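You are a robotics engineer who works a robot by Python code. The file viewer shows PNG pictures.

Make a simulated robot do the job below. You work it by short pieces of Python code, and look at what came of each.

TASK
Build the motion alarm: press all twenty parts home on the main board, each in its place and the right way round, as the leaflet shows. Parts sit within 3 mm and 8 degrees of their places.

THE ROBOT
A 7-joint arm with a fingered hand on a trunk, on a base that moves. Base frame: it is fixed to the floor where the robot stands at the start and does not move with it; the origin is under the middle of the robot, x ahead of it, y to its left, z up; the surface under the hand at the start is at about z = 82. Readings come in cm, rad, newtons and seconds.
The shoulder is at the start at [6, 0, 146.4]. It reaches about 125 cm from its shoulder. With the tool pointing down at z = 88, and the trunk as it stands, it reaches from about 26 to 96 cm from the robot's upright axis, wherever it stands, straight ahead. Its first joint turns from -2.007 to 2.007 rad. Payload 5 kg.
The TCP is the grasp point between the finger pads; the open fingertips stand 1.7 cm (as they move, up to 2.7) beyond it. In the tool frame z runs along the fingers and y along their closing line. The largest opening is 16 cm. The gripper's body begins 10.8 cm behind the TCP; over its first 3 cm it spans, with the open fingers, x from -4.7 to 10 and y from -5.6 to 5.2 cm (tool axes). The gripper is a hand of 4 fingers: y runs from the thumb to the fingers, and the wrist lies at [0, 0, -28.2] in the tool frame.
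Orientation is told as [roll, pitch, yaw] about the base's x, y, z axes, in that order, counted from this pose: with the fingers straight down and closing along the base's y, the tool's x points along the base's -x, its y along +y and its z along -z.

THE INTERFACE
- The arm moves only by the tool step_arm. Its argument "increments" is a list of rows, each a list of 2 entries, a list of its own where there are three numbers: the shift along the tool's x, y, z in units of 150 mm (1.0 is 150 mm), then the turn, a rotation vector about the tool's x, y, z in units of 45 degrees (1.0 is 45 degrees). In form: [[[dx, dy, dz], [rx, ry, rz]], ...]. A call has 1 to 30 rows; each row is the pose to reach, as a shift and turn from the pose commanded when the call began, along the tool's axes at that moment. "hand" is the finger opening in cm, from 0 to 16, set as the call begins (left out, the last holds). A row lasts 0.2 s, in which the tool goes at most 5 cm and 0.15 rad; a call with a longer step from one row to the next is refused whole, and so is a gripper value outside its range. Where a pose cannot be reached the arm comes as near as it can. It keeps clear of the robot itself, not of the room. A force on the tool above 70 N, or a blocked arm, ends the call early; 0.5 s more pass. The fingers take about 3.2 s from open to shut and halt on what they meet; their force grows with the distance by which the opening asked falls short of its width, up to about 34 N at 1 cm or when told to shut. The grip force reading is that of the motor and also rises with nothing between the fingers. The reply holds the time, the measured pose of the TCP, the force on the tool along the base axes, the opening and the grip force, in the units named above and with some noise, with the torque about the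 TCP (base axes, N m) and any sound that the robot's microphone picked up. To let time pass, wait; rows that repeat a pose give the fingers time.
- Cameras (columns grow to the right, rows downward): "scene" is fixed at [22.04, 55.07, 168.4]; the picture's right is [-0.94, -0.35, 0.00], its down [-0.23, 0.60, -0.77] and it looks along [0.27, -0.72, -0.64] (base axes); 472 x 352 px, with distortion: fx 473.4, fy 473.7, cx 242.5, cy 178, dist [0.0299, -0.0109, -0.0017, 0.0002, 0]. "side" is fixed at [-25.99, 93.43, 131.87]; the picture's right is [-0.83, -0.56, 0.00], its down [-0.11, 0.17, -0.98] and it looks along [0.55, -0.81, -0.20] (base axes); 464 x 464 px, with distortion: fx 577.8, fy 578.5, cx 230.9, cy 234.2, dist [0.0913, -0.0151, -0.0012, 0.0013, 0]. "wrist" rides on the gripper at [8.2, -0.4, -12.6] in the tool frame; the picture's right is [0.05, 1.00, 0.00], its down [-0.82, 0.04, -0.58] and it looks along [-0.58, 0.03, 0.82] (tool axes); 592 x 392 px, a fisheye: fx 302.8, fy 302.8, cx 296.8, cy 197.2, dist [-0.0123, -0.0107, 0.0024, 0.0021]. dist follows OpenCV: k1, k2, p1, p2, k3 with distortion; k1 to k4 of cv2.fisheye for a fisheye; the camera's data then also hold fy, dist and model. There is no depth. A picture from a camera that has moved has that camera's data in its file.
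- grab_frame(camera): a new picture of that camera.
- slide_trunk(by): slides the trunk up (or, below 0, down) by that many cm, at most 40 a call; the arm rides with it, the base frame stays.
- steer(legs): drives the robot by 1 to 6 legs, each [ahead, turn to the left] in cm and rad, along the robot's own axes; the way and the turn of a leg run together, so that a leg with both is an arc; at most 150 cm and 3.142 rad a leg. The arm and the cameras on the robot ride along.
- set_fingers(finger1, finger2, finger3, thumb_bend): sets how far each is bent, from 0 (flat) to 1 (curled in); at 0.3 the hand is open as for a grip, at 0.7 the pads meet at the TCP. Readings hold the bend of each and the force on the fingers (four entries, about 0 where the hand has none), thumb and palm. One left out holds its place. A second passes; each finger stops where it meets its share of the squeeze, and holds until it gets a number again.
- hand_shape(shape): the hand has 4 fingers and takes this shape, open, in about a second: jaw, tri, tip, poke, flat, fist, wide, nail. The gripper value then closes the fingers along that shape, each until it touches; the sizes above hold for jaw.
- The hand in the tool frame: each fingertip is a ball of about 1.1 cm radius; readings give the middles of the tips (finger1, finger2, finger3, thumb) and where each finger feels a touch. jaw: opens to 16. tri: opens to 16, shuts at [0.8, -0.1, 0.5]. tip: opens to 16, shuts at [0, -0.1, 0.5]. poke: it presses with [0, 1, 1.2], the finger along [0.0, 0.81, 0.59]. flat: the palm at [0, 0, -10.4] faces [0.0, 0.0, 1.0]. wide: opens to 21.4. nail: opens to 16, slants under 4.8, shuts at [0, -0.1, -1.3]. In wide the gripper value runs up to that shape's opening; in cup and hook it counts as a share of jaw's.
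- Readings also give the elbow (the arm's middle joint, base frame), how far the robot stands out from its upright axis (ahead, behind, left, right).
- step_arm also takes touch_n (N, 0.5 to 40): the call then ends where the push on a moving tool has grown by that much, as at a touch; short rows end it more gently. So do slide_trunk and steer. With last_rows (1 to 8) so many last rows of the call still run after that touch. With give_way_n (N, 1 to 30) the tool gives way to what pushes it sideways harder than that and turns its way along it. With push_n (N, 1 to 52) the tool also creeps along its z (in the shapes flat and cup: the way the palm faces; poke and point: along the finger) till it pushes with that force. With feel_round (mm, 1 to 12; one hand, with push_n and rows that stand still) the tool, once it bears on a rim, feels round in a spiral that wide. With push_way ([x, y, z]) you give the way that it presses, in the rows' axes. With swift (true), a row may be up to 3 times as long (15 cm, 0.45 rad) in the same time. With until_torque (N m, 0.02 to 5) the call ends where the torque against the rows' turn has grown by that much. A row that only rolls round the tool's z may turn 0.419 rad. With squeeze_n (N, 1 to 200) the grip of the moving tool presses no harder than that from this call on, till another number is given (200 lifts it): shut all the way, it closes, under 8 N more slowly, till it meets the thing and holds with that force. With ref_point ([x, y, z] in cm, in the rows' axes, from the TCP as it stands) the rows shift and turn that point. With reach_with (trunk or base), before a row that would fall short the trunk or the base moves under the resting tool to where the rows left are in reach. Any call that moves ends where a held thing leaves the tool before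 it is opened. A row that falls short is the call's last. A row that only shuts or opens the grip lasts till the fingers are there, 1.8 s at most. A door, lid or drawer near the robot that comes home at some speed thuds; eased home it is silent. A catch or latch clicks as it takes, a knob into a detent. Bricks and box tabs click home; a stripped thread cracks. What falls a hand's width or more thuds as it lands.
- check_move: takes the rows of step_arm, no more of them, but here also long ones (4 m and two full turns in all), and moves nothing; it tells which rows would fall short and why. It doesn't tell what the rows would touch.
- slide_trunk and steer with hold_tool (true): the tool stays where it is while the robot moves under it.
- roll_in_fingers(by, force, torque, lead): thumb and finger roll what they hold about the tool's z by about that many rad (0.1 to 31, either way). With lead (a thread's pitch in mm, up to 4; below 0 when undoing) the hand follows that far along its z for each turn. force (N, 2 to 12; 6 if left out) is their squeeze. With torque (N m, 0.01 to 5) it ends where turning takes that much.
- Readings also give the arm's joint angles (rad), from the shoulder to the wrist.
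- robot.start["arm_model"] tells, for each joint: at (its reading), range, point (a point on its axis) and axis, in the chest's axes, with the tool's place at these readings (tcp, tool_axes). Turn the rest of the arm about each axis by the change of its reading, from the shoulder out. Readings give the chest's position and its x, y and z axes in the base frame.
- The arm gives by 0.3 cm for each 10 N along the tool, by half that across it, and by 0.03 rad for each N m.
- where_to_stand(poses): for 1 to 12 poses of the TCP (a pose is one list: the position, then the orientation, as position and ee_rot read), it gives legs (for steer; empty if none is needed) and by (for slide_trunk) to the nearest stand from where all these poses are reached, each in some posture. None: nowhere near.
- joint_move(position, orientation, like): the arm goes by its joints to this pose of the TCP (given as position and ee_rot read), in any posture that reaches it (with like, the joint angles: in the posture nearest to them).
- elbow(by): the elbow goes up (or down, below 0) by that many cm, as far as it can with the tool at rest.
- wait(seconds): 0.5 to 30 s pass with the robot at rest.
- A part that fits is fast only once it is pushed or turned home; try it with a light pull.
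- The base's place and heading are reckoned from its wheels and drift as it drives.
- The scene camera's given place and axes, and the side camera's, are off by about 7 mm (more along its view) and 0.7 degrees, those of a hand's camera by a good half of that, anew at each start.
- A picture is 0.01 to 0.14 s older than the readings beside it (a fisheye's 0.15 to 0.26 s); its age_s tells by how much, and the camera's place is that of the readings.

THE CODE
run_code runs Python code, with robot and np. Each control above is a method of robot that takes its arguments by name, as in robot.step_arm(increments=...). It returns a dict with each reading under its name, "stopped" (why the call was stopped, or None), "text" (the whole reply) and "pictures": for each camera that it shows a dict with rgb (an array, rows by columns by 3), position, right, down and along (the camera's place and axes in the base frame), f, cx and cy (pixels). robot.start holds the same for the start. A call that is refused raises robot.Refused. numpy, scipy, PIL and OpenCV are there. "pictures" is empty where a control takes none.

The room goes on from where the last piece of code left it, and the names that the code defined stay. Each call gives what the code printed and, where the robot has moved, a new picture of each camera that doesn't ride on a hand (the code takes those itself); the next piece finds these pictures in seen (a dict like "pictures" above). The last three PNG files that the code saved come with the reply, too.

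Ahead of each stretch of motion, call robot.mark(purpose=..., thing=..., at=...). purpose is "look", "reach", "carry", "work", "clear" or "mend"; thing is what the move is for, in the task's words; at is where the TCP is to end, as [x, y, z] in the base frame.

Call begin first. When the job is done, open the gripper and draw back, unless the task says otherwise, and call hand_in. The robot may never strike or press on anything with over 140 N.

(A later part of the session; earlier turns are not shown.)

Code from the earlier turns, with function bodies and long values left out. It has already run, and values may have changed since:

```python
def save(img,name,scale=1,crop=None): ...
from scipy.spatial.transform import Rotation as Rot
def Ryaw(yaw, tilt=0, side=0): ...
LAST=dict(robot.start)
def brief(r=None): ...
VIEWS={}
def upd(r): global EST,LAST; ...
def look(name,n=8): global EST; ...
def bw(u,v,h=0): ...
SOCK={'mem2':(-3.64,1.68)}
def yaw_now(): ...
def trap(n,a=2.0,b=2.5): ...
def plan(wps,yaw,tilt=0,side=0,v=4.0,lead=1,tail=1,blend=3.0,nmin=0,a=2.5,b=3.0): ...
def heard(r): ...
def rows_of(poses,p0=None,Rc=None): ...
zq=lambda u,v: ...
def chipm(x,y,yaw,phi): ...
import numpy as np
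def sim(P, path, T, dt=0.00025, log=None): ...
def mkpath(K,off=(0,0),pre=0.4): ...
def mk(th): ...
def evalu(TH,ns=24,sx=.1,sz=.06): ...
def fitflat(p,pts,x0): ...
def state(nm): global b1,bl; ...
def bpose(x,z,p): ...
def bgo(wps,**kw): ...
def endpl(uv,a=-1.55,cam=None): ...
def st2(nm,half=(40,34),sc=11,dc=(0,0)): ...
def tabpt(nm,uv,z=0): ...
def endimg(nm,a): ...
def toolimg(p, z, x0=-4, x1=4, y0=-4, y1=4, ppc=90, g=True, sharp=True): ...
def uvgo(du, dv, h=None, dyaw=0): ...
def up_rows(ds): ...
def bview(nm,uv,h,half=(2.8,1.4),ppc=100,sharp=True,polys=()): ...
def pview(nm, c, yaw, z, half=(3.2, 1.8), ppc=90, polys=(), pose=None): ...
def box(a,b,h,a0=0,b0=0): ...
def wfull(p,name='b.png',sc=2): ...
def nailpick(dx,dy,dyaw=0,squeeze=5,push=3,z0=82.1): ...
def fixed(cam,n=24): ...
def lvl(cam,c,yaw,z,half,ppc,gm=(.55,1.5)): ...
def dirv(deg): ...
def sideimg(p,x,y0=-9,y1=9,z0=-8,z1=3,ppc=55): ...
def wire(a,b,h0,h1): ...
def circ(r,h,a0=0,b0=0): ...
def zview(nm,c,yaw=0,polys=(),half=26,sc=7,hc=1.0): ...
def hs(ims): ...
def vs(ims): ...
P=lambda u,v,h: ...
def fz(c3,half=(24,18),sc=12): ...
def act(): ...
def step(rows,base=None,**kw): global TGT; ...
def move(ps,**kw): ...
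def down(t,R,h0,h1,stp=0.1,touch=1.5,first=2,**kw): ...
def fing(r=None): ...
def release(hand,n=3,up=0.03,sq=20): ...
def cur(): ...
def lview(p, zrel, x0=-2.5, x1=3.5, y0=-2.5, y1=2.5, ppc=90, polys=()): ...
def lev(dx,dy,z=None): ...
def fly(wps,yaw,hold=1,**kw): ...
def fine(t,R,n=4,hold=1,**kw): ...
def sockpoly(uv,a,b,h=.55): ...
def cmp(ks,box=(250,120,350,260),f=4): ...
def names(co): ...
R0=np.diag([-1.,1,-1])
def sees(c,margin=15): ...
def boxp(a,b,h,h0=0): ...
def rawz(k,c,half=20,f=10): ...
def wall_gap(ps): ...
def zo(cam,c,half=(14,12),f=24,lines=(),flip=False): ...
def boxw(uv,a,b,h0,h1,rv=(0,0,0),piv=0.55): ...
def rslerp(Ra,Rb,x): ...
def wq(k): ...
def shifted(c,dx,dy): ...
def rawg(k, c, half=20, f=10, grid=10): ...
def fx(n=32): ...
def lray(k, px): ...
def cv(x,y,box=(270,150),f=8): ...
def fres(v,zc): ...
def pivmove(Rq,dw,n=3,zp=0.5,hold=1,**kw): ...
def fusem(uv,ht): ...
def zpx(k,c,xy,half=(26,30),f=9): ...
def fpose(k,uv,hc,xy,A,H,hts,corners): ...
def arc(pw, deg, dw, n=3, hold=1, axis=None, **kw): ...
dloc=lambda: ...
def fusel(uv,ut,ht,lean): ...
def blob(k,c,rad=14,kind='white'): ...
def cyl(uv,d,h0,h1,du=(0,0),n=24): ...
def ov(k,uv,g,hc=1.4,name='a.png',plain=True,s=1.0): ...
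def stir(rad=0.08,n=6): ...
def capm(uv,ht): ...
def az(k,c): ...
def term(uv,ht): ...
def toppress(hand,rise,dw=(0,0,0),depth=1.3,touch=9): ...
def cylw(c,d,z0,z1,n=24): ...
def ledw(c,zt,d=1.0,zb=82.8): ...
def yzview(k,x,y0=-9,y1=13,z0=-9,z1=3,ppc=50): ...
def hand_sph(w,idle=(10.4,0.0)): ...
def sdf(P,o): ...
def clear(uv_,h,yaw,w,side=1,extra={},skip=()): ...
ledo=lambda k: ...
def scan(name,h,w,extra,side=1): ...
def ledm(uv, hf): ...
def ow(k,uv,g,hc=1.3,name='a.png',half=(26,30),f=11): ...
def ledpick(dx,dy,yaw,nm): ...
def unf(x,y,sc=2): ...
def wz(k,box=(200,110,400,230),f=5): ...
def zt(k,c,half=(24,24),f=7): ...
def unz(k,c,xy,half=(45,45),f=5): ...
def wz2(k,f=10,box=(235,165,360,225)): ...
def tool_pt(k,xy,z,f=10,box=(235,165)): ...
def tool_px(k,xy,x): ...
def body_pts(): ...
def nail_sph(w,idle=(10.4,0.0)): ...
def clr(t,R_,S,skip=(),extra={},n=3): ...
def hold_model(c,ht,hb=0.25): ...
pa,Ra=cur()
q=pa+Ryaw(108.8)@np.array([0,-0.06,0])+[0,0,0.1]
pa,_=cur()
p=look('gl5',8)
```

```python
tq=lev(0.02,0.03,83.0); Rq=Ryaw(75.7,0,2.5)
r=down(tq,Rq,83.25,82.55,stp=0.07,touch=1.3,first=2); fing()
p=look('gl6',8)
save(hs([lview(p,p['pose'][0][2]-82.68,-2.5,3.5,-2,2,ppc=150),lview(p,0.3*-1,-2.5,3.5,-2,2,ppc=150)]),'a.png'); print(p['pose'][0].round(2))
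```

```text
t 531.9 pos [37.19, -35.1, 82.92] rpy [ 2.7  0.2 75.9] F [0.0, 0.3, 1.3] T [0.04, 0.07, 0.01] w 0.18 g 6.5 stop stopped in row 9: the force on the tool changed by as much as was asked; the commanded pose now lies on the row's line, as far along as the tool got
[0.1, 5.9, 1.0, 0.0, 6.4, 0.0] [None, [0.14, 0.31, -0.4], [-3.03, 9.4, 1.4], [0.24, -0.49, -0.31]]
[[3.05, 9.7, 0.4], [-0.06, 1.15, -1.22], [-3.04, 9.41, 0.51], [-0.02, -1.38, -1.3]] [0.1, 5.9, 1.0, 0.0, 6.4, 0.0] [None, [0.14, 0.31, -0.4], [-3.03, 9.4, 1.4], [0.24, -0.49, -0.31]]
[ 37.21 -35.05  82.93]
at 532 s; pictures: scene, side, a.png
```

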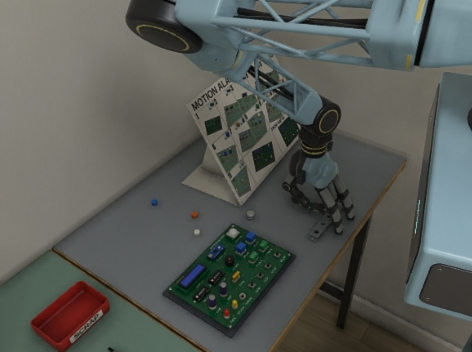

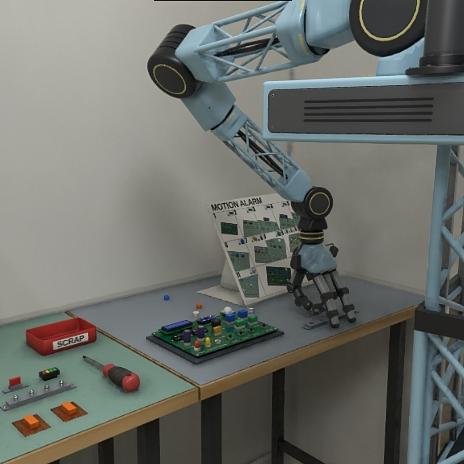

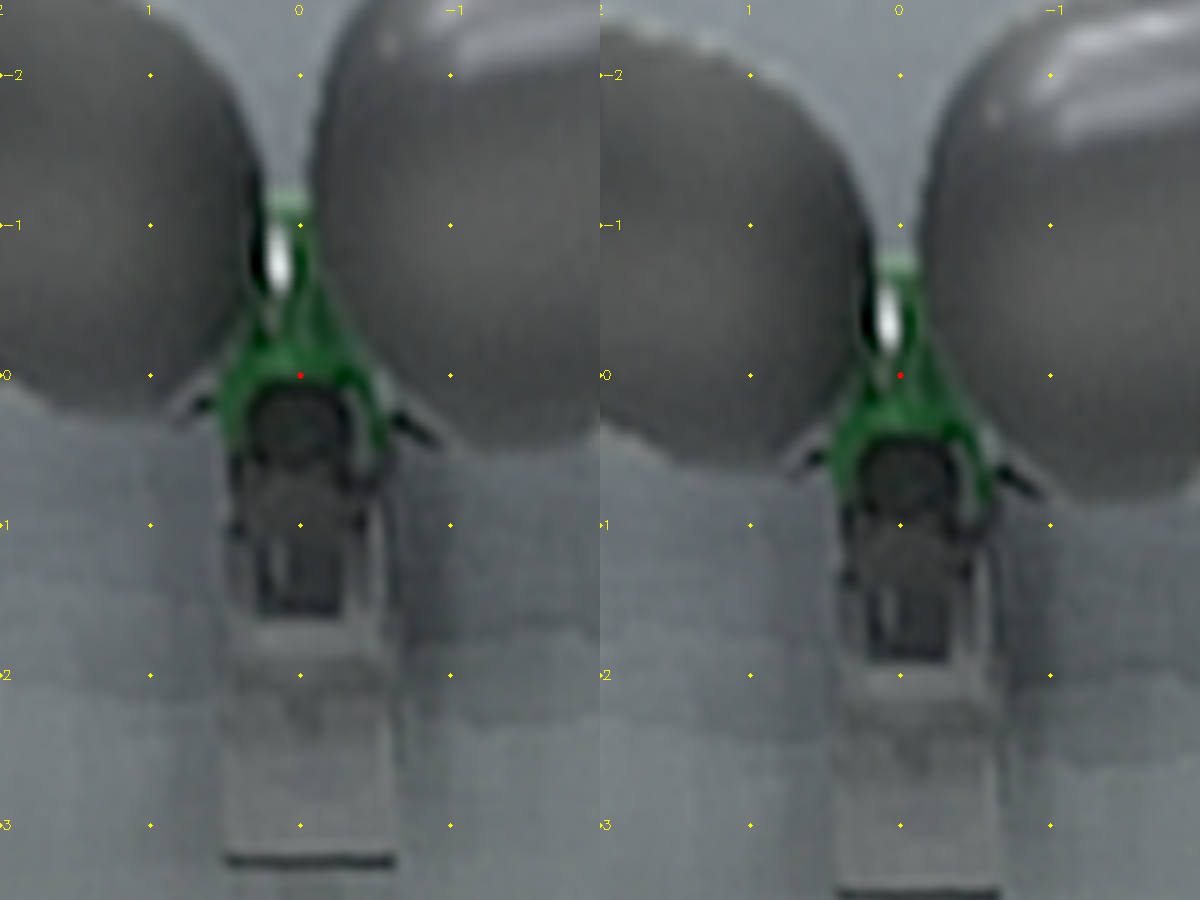

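```python
pa,Ra=cur()
r=move([(pa+[0,0,d],Ra) for d in(-0.08,-0.08,-0.05)],hand=1.7,squeeze_n=20); fing()
p=look('gl7',8)
save(hs([lview(p,p['pose'][0][2]-82.68,-2.5,3.5,-2,2,ppc=150),lview(p,p['pose'][0][2]-83.15,-2.5,3.5,-2,2,ppc=150)]),'a.png'); print(p['pose'][0].round(2))
sc,sd=fx(32); c=np.array([37.15,-35.3,83.1]); save(hs([zo(sc,c,f=20),zo(sd,c,f=20)]),'b.png')
```

```text
t 533.7 pos [37.12, -35.19, 82.83] rpy [ 2.5  0.2 75.8] F [0.0, 0.3, -0.4] T [0.02, -0.02, 0.01] w 1.62 g 0.0 stop None
[[2.97, 12.47, -1.48], [-0.01, 1.92, -1.09], [-2.99, 12.35, -1.44], [-0.06, -2.06, -1.4]] [0.1, 0.0, 0.0, 0.1, 0.0, 0.1] None
[ 37.11 -35.11  82.87]
at 534 s; pictures: scene, side, a.png, b.png
```

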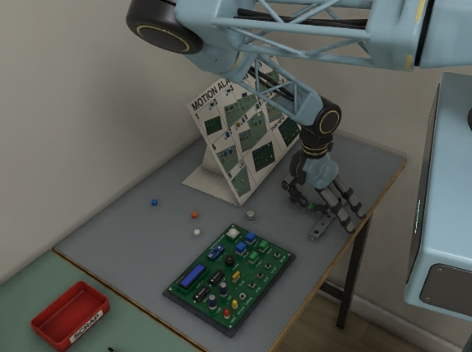

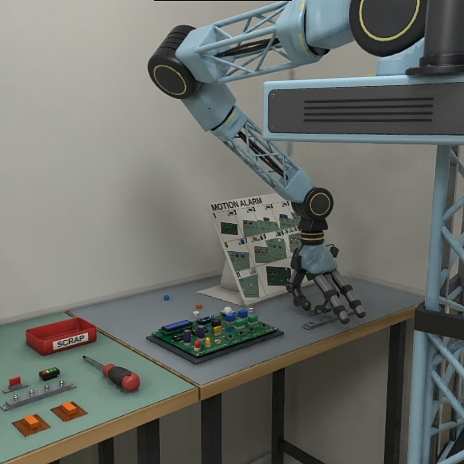

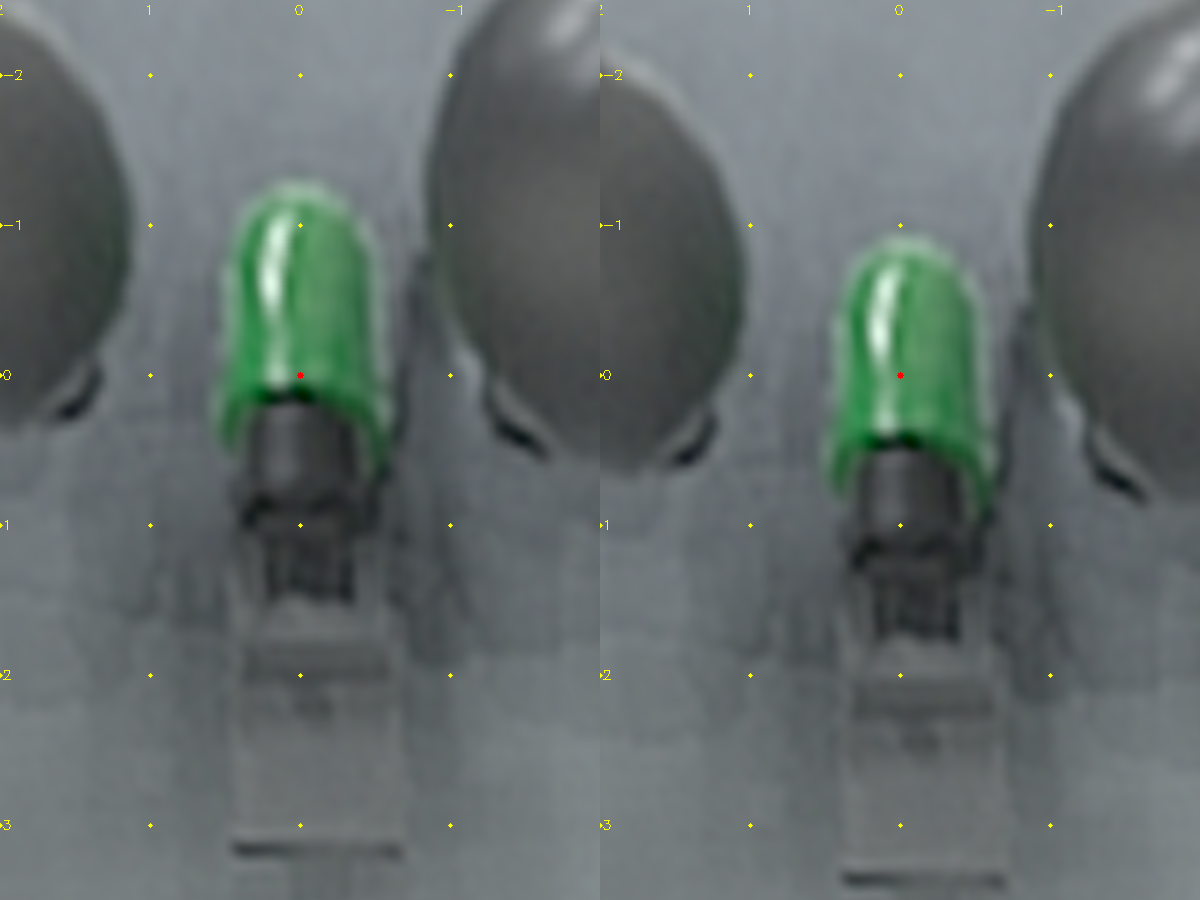

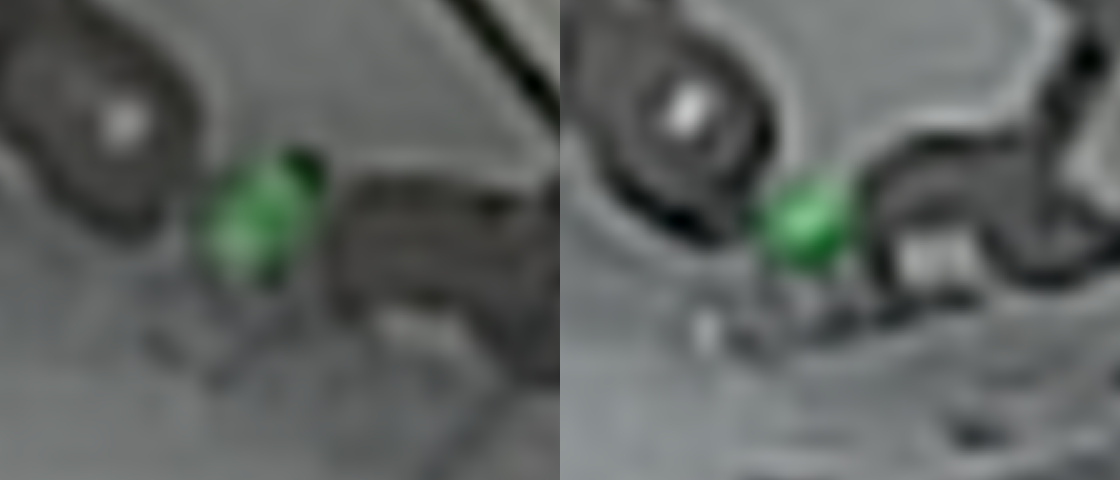

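```python
pa,Ra=cur()
PG=np.array([37.17,-35.12,83.15]); Rg=Ryaw(75.6,-43,4); tg=PG-Rg@[0,0,.52]; print(tg)
robot.mark(purpose="mend",thing="green LED",at=tg.round(2).tolist())
r=fly([[pa[0],pa[1],85.2],tg+[0.3,1.2,3.3]],75.6,tilt=-43,side=4,v=1.6,lead=2,tail=0,blend=1.0,hold=0)
r=upd(robot.hand_shape(shape='tip')); TGT=None; EST=None; brief(); fing()
r=fly([tg+[0.1,0.4,2.8],tg+[0,0,1.2]],75.6,tilt=-43,side=4,nmin=15,blend=0.6,hand=1.6,squeeze_n=20); fing()
p=look('gl8',8); print(p['pose'][0].round(2))
wfull(p,'b.png'); save(pview('gl8',PG,75.6,83.15,half=(3,2.2),ppc=170),'a.png')
```

```text
[ 37.2931141  -34.78636006  83.52937752]
9 rows; gaps [36.9 24.5  9.9] | every row is in reach
t 536.1 pos [37.72, -33.69, 86.93] rpy [ 3.7 42.9 75.5] F [0.4, 1.2, 0.3] T [0.0, 0.0, 0.0] w 1.69 g 0.1 stop None
t 537.0 pos [37.71, -33.7, 86.93] rpy [ 3.7 42.9 75.5] F [-0.4, -0.8, -0.7] T [0.04, -0.01, 0.03] w 15.93 g 0.0 stop None
[[3.03, 12.35, -1.38], [0.04, 8.84, 0.72], [-2.97, 12.5, -1.51], [0.09, -8.94, 0.51]] [0.0, 0.1, 0.1, 0.0, 0.1, 0.1] None
15 rows; gaps [36.9 33.9  9.8] | every row is in reach
t 543.2 pos [37.21, -34.63, 84.73] rpy [ 3.7 42.9 75.5] F [0.8, 0.3, 0.0] T [0.0, 0.02, 0.0] w 1.64 g 0.1 stop None
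[[2.94, 12.19, -1.23], [0.04, 1.87, 0.64], [-2.97, 12.5, -1.51], [-0.04, -2.13, 0.48]] [0.1, 0.0, 0.1, 0.0, 0.0, 0.0] None
[ 37.22 -34.62  84.71]
at 543 s; pictures: scene, side, b.png, a.png
```

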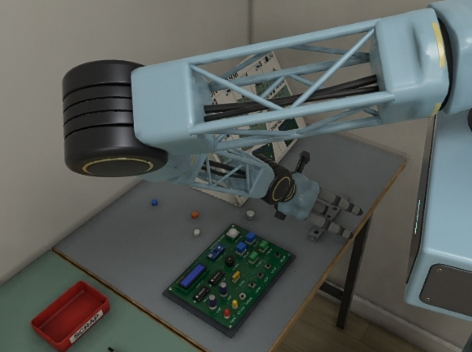

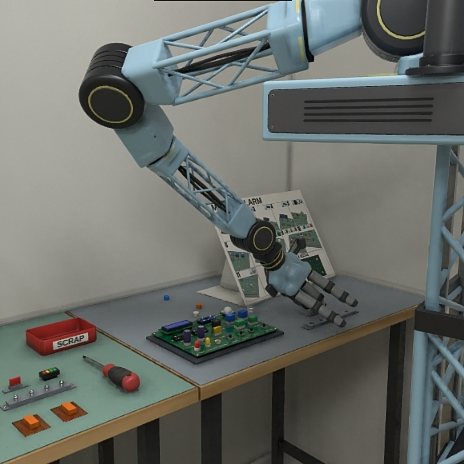

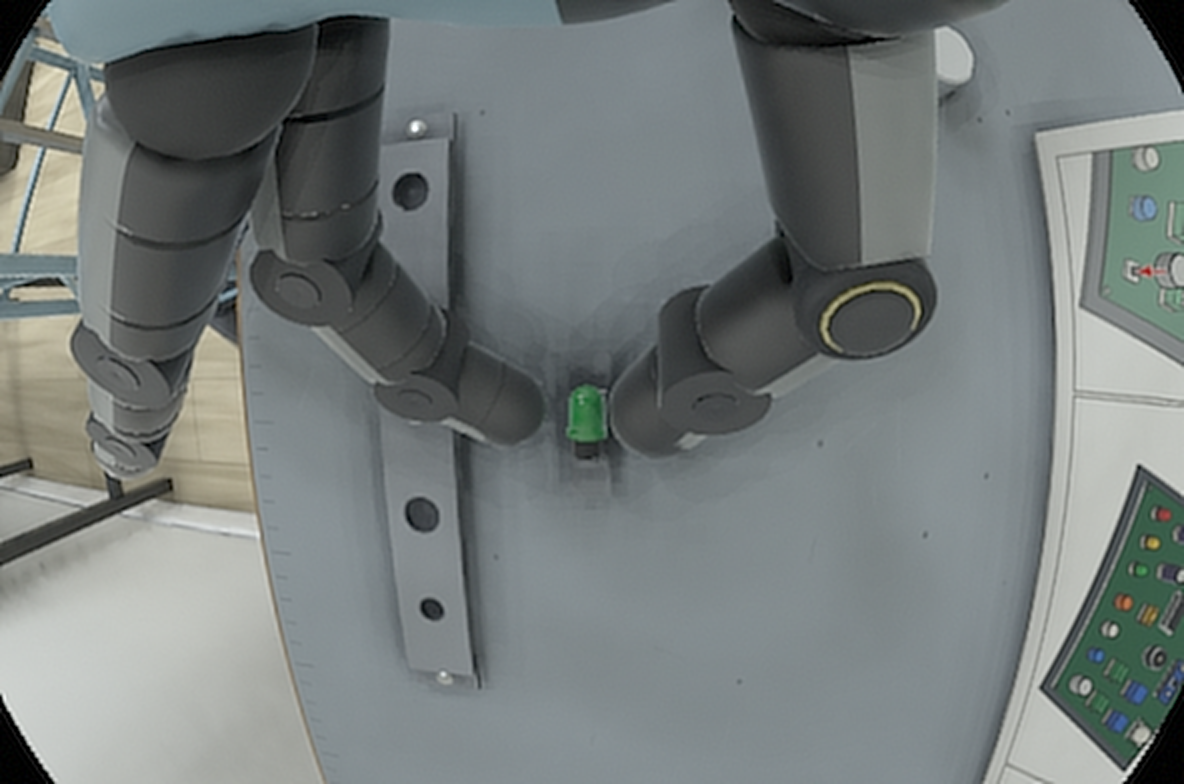

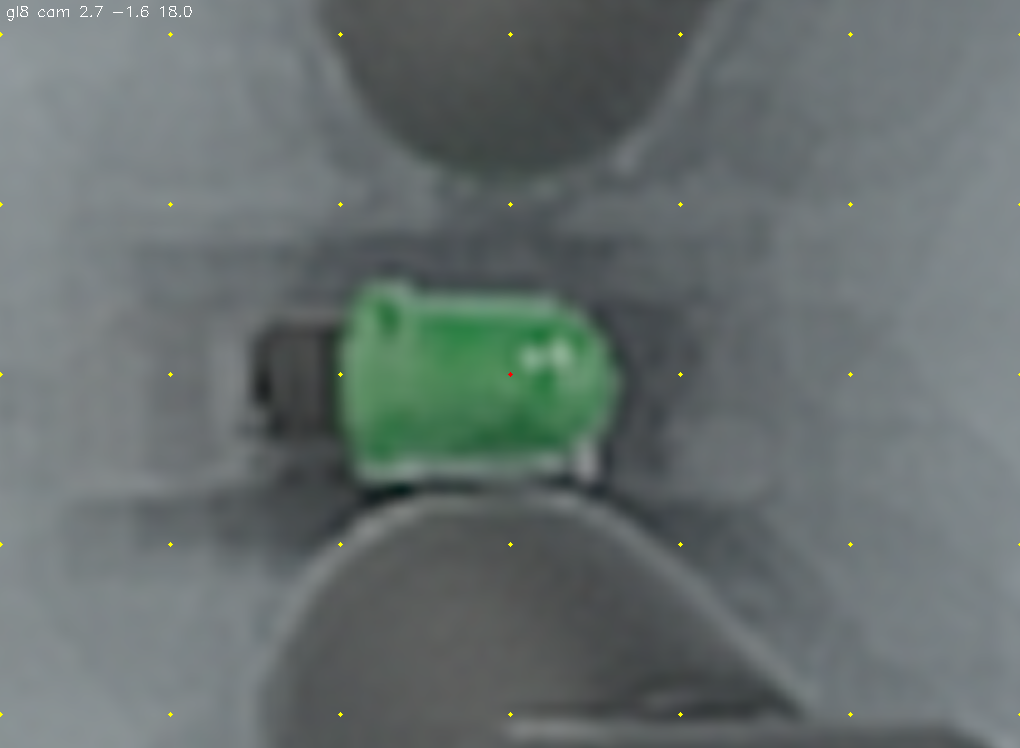

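```python
a75=np.array([np.cos(np.radians(75.6)),np.sin(np.radians(75.6)),0]); b75=np.array([-a75[1],a75[0],0])
PG2=PG-0.21*a75-0.07*b75; PG2[2]=83.2
Rg=Ryaw(75.6,-47,4.5); tg=PG2-Rg@[0,0,.55]; print(tg)
for w,idle in((1.6,(12.5,-1.5)),(0.75,(12.5,-1.5))): print(clr(tg,Rg,np.vstack([hand_sph(w,idle),body_pts()]),n=4))
r=down(tg,Rg,tg[2]+0.4,tg[2]-0.01,stp=0.08,touch=1.3,first=3); fing()
p=look('gl9',8); print(p['pose'][0].round(2))
def pinch_now(p=None):
    t,R_=(p or VIEWS[list(VIEWS)[-1]])['pose']; return t+R_@[0,0.03,.55]
pc=pinch_now(p); print(pc.round(2))
save(pview('gl9',pc,75.6,83.2,half=(3,2.2),ppc=170),'a.png')
```

```text
[ 37.32709851 -34.96313609  83.57394279]
[(-0.03, 'table', [-0.4, -2.2, 1.8]), (0.22, 'holder', [0.0, 1.7, 0.6]), (0.41, 'rail', [-1.0, 3.9, -0.5]), (5.9, 'r2', [-4.7, -5.6, -13.8])]
[(-0.15, 'holder', [0.0, 1.3, 0.6]), (-0.01, 'table', [-0.4, -1.8, 1.8]), (0.57, 'rail', [-1.0, 3.8, -0.7]), (5.9, 'r2', [-4.7, -5.6, -13.8])]
t 544.8 pos [37.38, -34.96, 83.91] rpy [ 5.  47.3 75.9] F [0.7, -0.2, 0.8] T [0.02, -0.04, -0.01] w 1.63 g 0.0 stop stopped in row 5: the force on the tool changed by as much as was asked; the commanded pose now lies on the row's line, as far along as the tool got
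[0.1, 0.0, 0.1, 0.0, 1.0, 0.0] [None, None, None, [-0.83, -2.38, 1.96]]
[[2.94, 12.19, -1.23], [0.04, 1.87, 0.64], [-2.97, 12.5, -1.51], [-0.04, -2.13, 0.48]] [0.1, 0.0, 0.1, 0.0, 1.0, 0.0] [None, None, None, [-0.83, -2.38, 1.96]]
[ 37.38 -34.9   83.88]
[ 37.21 -35.27  83.51]
at 545 s; pictures: scene, side, a.png
```

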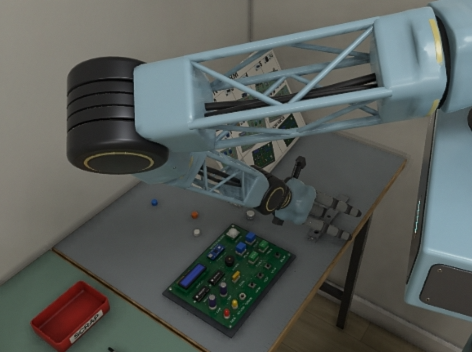

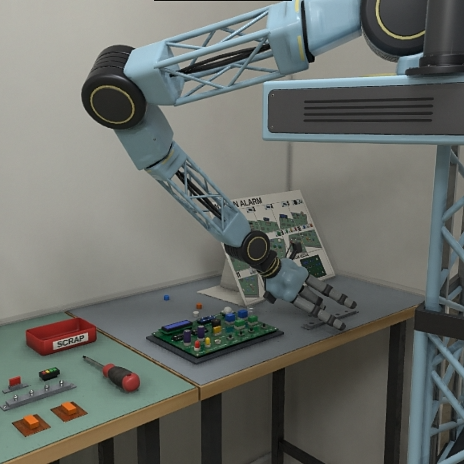

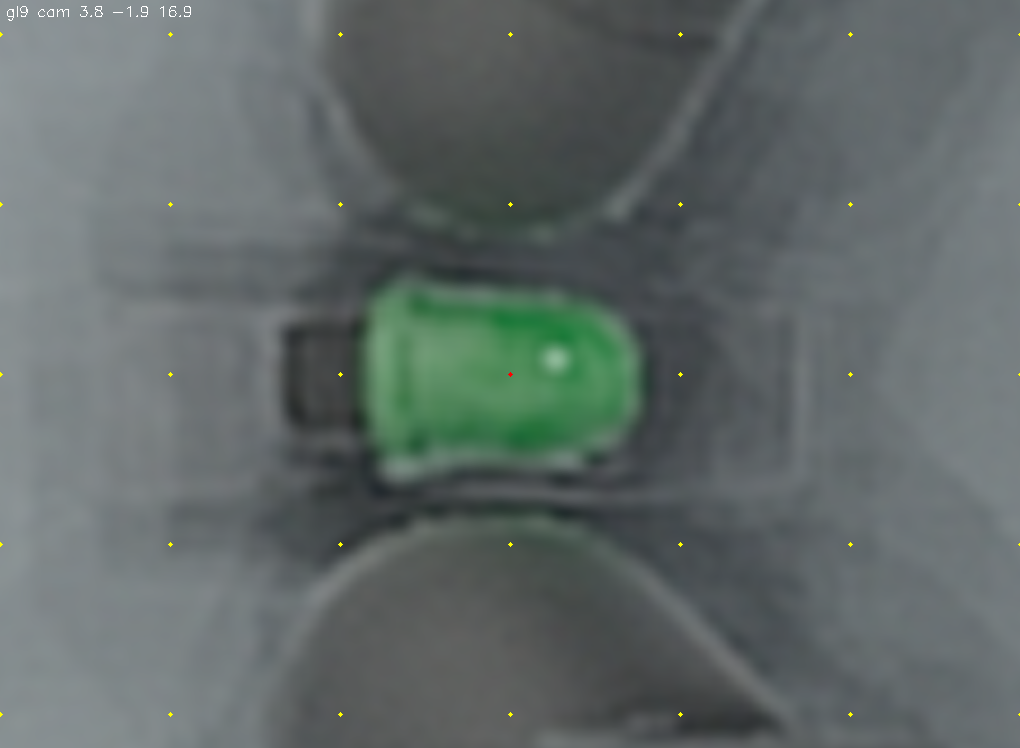

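```python
PG3=pc+0.15*a75-0.02*b75; PG3[2]=83.3
Rg=Ryaw(75.6,-54,4.5); tg=PG3-Rg@[0,0.03,.55]; print(tg)
print(clr(tg+[0,0,.1],Rg,np.vstack([hand_sph(1.63,(12.5,-1.5)),body_pts()]),n=4))
r=down(tg,Rg,tg[2]+0.26,tg[2]-0.1,stp=0.05,touch=1.3,first=3); fing()
p=look('gl10',8); print(p['pose'][0].round(2))
pc=pinch_now(p); print(pc.round(2))
save(pview('gl10',pc,75.6,83.2,half=(3,2.2),ppc=170),'a.png')
```

```text
[ 37.44689921 -34.71865087  83.62090181]
[(-0.25, 'table', [-3.0, 12.5, -1.5]), (0.28, 'holder', [0.0, 1.7, 0.6]), (0.42, 'rail', [-1.0, 3.9, -0.5]), (4.41, 'r2', [-4.7, -5.6, -13.8])]
t 546.8 pos [37.44, -34.71, 83.82] rpy [ 4.9 53.5 75.7] F [-0.9, 0.6, 2.2] T [0.15, 0.15, -0.06] w 1.62 g 0.0 stop stopped in row 8: the force on the tool changed by as much as was asked; the commanded pose now lies on the row's line, as far along as the tool got
[0.0, 0.0, 1.5, 0.0, 0.0, 0.0] [None, None, [-3.82, 12.38, -0.91], None]
[[2.94, 12.19, -1.23], [0.04, 1.87, 0.64], [-3.01, 12.42, -1.45], [-0.04, -2.13, 0.48]] [0.0, 0.0, 1.5, 0.0, 0.0, 0.0] [None, None, [-3.82, 12.38, -0.91], None]
[ 37.4  -34.66  83.79]
[ 37.22 -35.06  83.47]
at 547 s; pictures: scene, side, a.png
```

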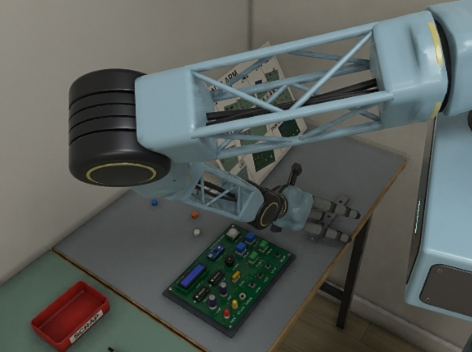

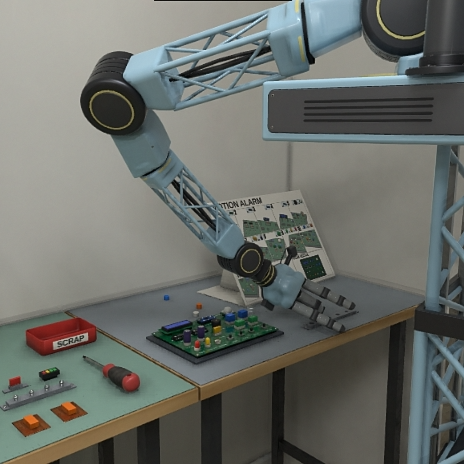

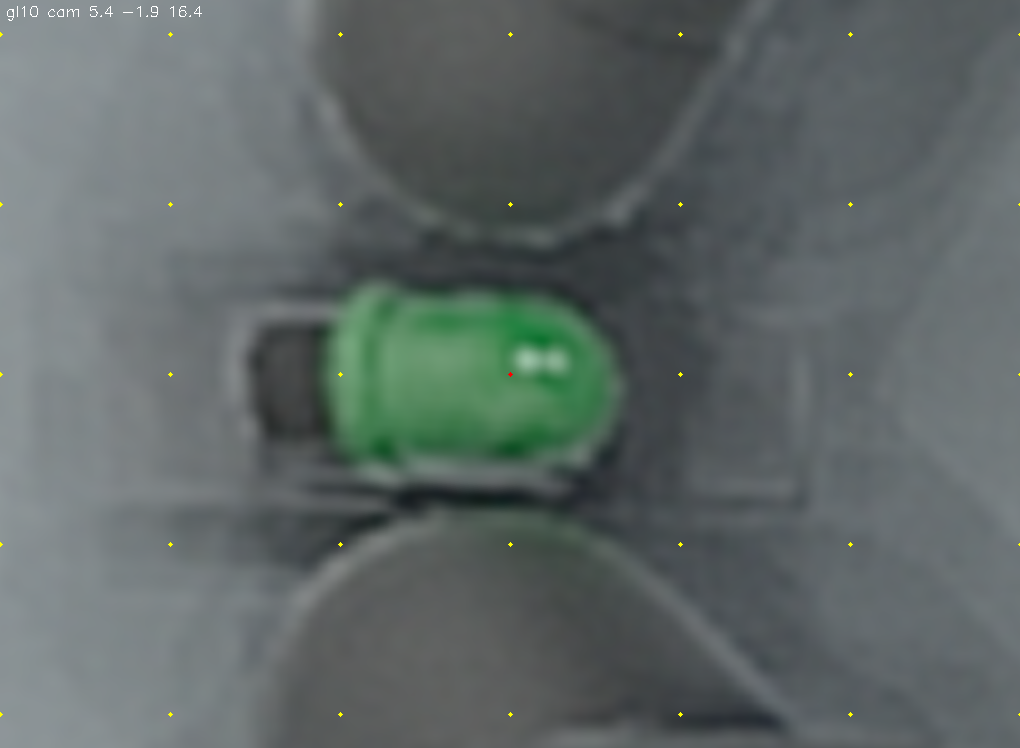

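```python
pa,Ra=cur()
r=move([(pa,Ra)]*5,hand=0.1,squeeze_n=2.6); fing()
def wedge(r=None):
    r=r or LAST; T=r.get('touch'); R_=act()[1]
    if T and T[1] and T[3]: print('contact dirs (tool)',[(np.array(T[i])-r['fingertips'][i]).round(2).tolist() for i in(1,3)],'world',[(R_@(np.array(T[i])-r['fingertips'][i])).round(2).tolist() for i in(1,3)])
wedge()
p=look('gl11',8); pc=pinch_now(p); print(pc.round(2))
save(pview('gl11',pc,75.6,83.2,half=(3,2.2),ppc=170),'a.png')
```

```text
t 548.6 pos [37.38, -34.76, 83.96] rpy [ 5.9 53.8 76.5] F [-1.6, 1.0, 2.9] T [0.3, 0.45, -0.08] w 0.41 g 2.5 stop None
[[2.96, 11.42, -0.58], [0.03, 1.18, 0.67], [-2.94, 11.94, -0.94], [0.02, -1.5, 0.39]] [0.1, 3.0, 3.7, 0.1, 2.8, 0.0] [None, [-0.02, 0.51, 0.79], [-3.68, 11.8, -0.57], [-0.08, -0.5, 0.71]]
contact dirs (tool) [[-0.05, -0.67, 0.12], [-0.1, 1.0, 0.32]] world [[0.61, -0.27, -0.15], [-1.03, 0.13, -0.21]]
[ 37.1  -35.05  83.59]
at 549 s; pictures: scene, side, a.png
```

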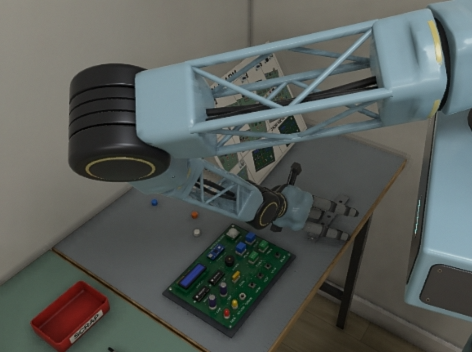

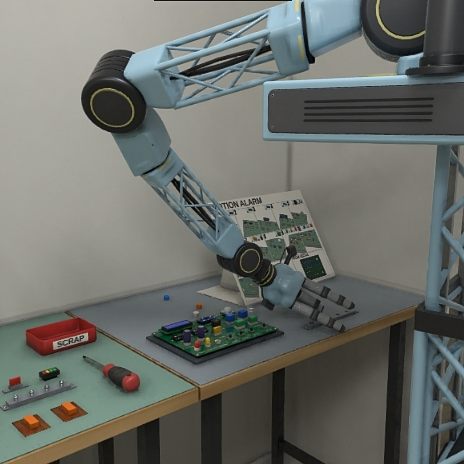

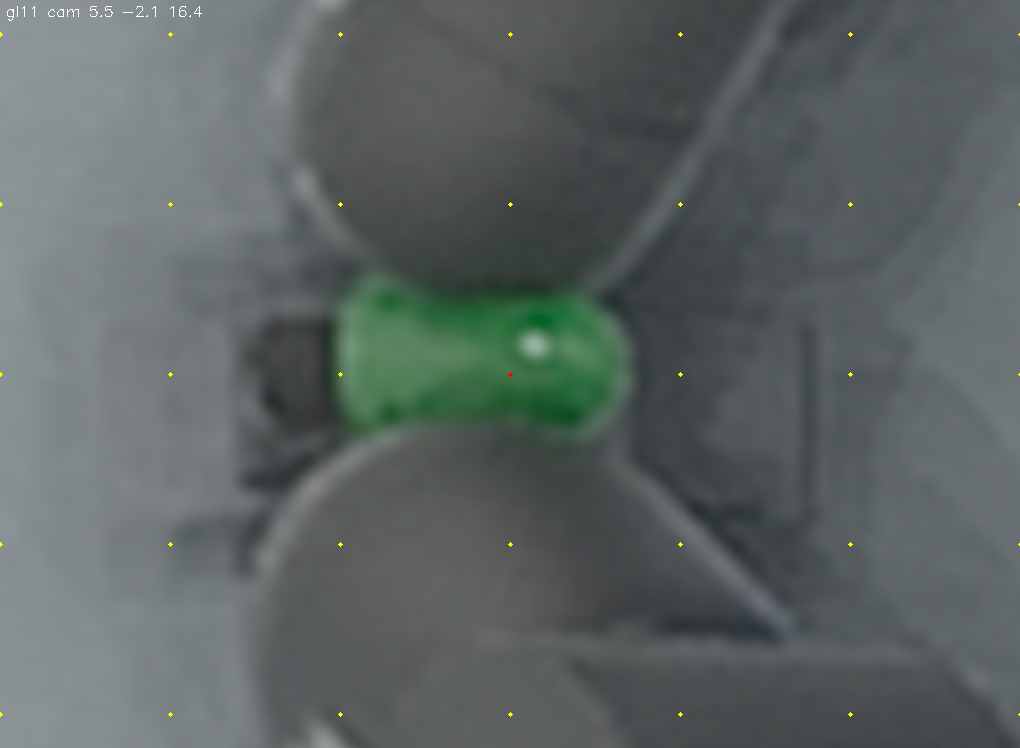

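```python
pa,Ra=cur()
r=move([(pa+[0,0,d],Ra) for d in(0.1,0.25,0.4,0.5,0.5,0.5)]); fing(); wedge()
p=look('gl12',8); pc=pinch_now(p); print(pc.round(2))
save(hs([wz(k,(255,170,345,250),7) for k in('gl11','gl12')]),'a.png')
sc,sd=fx(32); save(hs([zo(sc,pc,f=20),zo(sd,pc,f=20)]),'b.png')
```

```text
t 549.9 pos [37.37, -34.72, 84.4] rpy [ 4.9 53.9 75.9] F [-0.6, 0.7, 1.6] T [0.07, 0.12, 0.01] w 0.41 g 2.4 stop None
[[2.96, 11.42, -0.58], [0.03, 1.18, 0.67], [-3.06, 11.53, -0.72], [0.02, -1.5, 0.39]] [0.1, 2.9, 1.1, 0.0, 2.9, 0.0] [None, [-0.08, 0.59, 0.76], [-3.79, 11.63, -0.24], [-0.11, -0.48, 0.76]]
contact dirs (tool) [[-0.11, -0.59, 0.09], [-0.13, 1.02, 0.37]] world [[0.55, -0.19, -0.17], [-1.05, 0.11, -0.27]]
[ 37.15 -35.09  84.01]
at 550 s; pictures: scene, side, a.png, b.png
```

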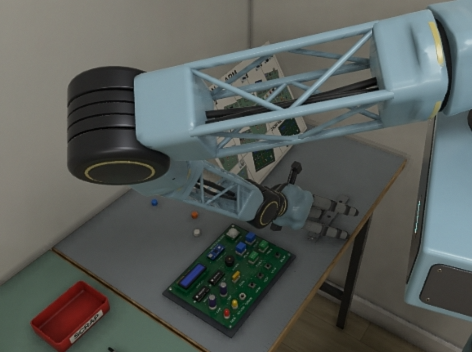

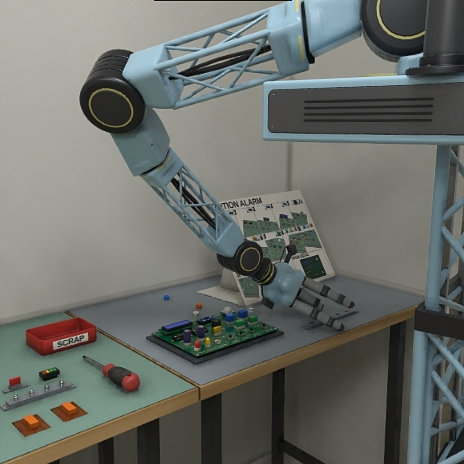

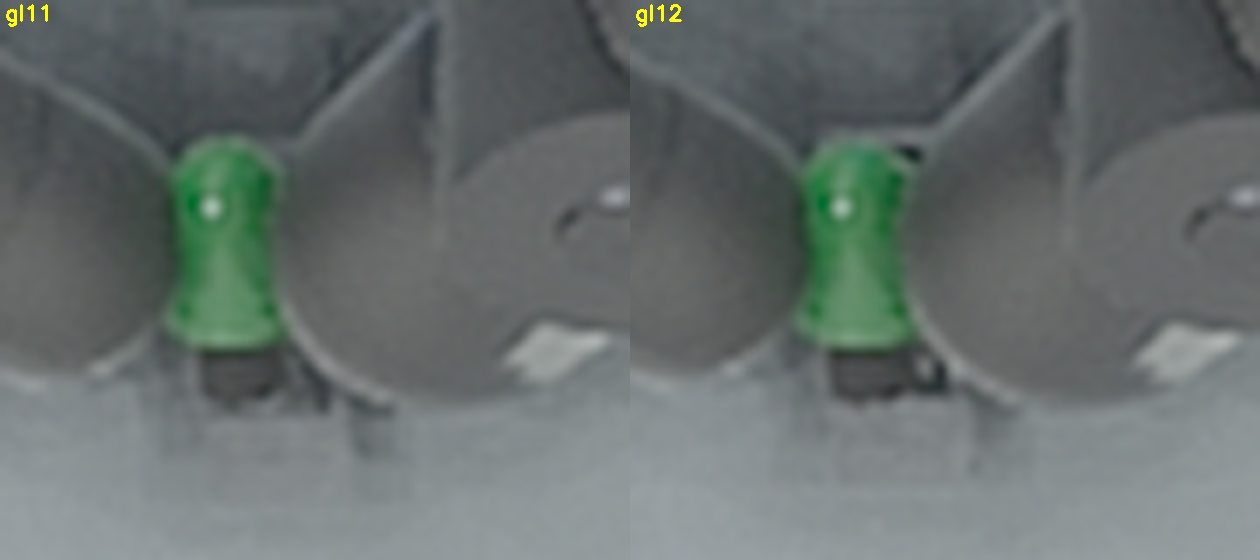

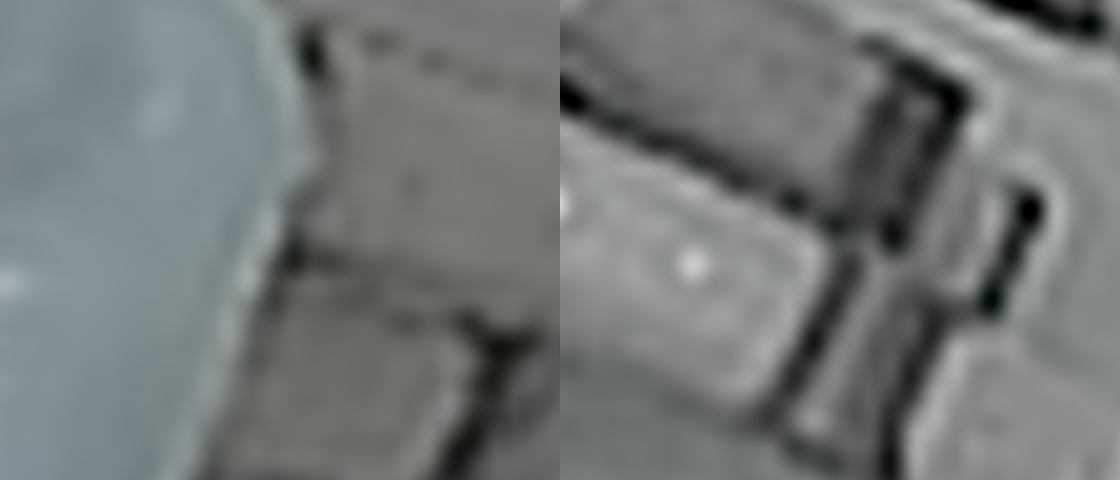

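```python
t11,R11=VIEWS['gl11']['pose']; p11=pinch_now(VIEWS['gl11'])
aw=np.array([np.cos(np.radians(74.3))*np.cos(np.radians(3)),np.sin(np.radians(74.3))*np.cos(np.radians(3)),np.sin(np.radians(3))])
aT=R11.T@aw
flW=p11-0.81*a75+0.1*b75; flW[2]=83.22
flT=R11.T@(flW-t11); print('axis',aT.round(3),'flange',flT.round(2))
def upright(yaw,tilt,side,aT):
    R_=Ryaw(yaw,tilt,side); a=R_@aT; ax=np.cross(a,[0,0,1]); return Rot.from_rotvec(ax/np.linalg.norm(ax)*np.arccos(a[2])).as_matrix()@R_
def yts(R_):
    e=Rot.from_matrix(R_@R0.T).as_euler('ZYX',degrees=True); return e[0],-e[1],e[2]
def hand_sph2(w,idle=(10.0,0.2)):
    S=hand_sph(w+0.3,idle); tt=-1.85-(w+0.3-1.35)/2
    return np.vstack([S,[[x,tt-.25,1.88,.03] for x in(-.83,0,.83)],body_pts()])
Gs=bw(*SOCK['green'],0).reshape(3)
for yaw in(25,30,35,40,45):
    Rp=upright(yaw,33,4,aT); t=Gs+[0,0,0.85]-Rp@flT
    print(np.round(yts(Rp),1),t.round(2),clr(t,Rp,hand_sph2(0.41),skip=('sgreen',),n=4),clr(t,Rp,hand_sph2(1.2),skip=('sgreen','pcb'),n=1))
```

```text
axis [-0.548  0.048 -0.835] flange [0.18 0.05 1.43]
[25.4 33.2  3.3] [43.43 -3.08 85.89] [(-0.01, 'pcb', [0.8, -1.8, 1.9]), (0.5, 'parm', [1.2, -2.7, -0.5]), (0.76, 'barm', [0.0, -1.7, 0.1]), (0.77, 'yellow', [0.0, 1.3, 0.6])] [(0.52, 'parm', [0.0, -2.3, -0.2])]
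[30.4 33.2  3.3] [43.47 -3.13 85.89] [(-0.01, 'pcb', [0.8, -1.8, 1.9]), (0.65, 'parm', [1.2, -2.3, -0.6]), (0.83, 'barm', [0.0, -1.7, 0.1]), (0.87, 'yellow', [0.0, 1.3, 0.6])] [(0.68, 'parm', [1.2, -2.6, -0.6])]
[35.4 33.2  3.3] [43.51 -3.17 85.89] [(-0.01, 'pcb', [0.8, -1.8, 1.9]), (0.8, 'parm', [1.2, -2.3, -0.6]), (0.89, 'plate', [0.8, -1.8, 1.9]), (0.91, 'barm', [0.0, -1.7, 0.1])] [(0.81, 'barm', [0.0, -1.9, 0.4])]
[40.4 33.2  3.3] [43.55 -3.2  85.89] [(-0.01, 'pcb', [0.8, -1.8, 1.9]), (0.89, 'plate', [0.8, -1.8, 1.9]), (0.98, 'parm', [1.2, -2.0, -0.8]), (0.99, 'fuse', [0.0, -2.0, -0.5])] [(0.68, 'fuse', [0.0, -2.4, -0.5])]
[45.4 33.2  3.3] [43.6  -3.23 85.89] [(-0.01, 'pcb', [0.8, -1.8, 1.9]), (0.82, 'fuse', [0.0, -2.2, -0.7]), (0.89, 'plate', [0.8, -1.8, 1.9]), (1.12, 'barm', [0.0, -1.7, 0.1])] [(0.51, 'fuse', [0.0, -2.4, -0.5])]
at 550 s; pictures: none, as the robot has not moved
```

```python
Rp=upright(39,33,4,aT); yw,tl,sd_=yts(Rp); th=Gs+[0,0,1.7]-Rp@flT+np.array([-0.15,0.05,0])
pa,_=cur()
wps=[[pa[0]+0.1,pa[1]+0.5,86.3],[38.6,-28,88.6],[42.3,-8.0,88.8],[th[0],th[1],88.0],th]
ps=fly(wps,yw,tilt=tl,side=sd_,v=3.0,lead=1,tail=2,blend=1.5,dry=True)
S=hand_sph2(0.41,(10.5,0))
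cl=[clr(t,R_,np.vstack([S,[np.r_[flT-aT*.55,.4]]]),skip=('sgreen',),n=1)[0][:2] for t,R_ in ps]; print(cl)
assert min(c[0] for c in cl[1:])>0.3
robot.mark(purpose="carry",thing="green LED",at=(th-[0,0,0.85]).round(2).tolist())
r=fly(wps,yw,tilt=tl,side=sd_,v=3.0,lead=1,tail=2,blend=1.5); fing(); wedge()
p=look('gm1',8); wfull(p,'b.png')
sc,sd=fx(32); c=Gs+[0,0,1.5]; save(hs([zo(sc,c,f=20),zo(sd,c,f=20)]),'a.png')
```

```text
16 rows; gaps [34.8 35.   9.5] | every row is in reach
[(-0.01, 'table'), (1.46, 'table'), (2.83, 'table'), (4.06, 'table'), (4.52, 'table'), (4.54, 'table'), (4.06, 'pcb'), (2.12, 'zB'), (1.36, 'zB'), (1.57, 'zA'), (1.7, 'pstop'), (1.61, 'ptest'), (1.28, 'parm'), (1.89, 'parm'), (1.18, 'pcb'), (0.75, 'pcb')]
16 rows; gaps [34.8 35.   9.5] | every row is in reach
t 553.4 pos [43.62, -3.24, 86.71] rpy [  2.8 -33.3  39.6] F [-0.2, 0.5, 0.0] T [-0.01, -0.01, -0.02] w 0.37 g 2.3 stop None
[[2.96, 11.42, -0.58], [0.03, 1.18, 0.67], [-3.01, 11.28, -0.57], [0.02, -1.5, 0.39]] [0.0, 2.7, 0.0, 0.0, 2.8, 0.1] [None, [-0.1, 0.54, 0.69], None, [-0.09, -0.45, 0.72]]
contact dirs (tool) [[-0.13, -0.64, 0.02], [-0.11, 1.05, 0.33]] world [[0.51, -0.4, 0.03], [-0.49, 0.98, -0.17]]
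at 553 s; pictures: scene, side, b.png, a.png
```

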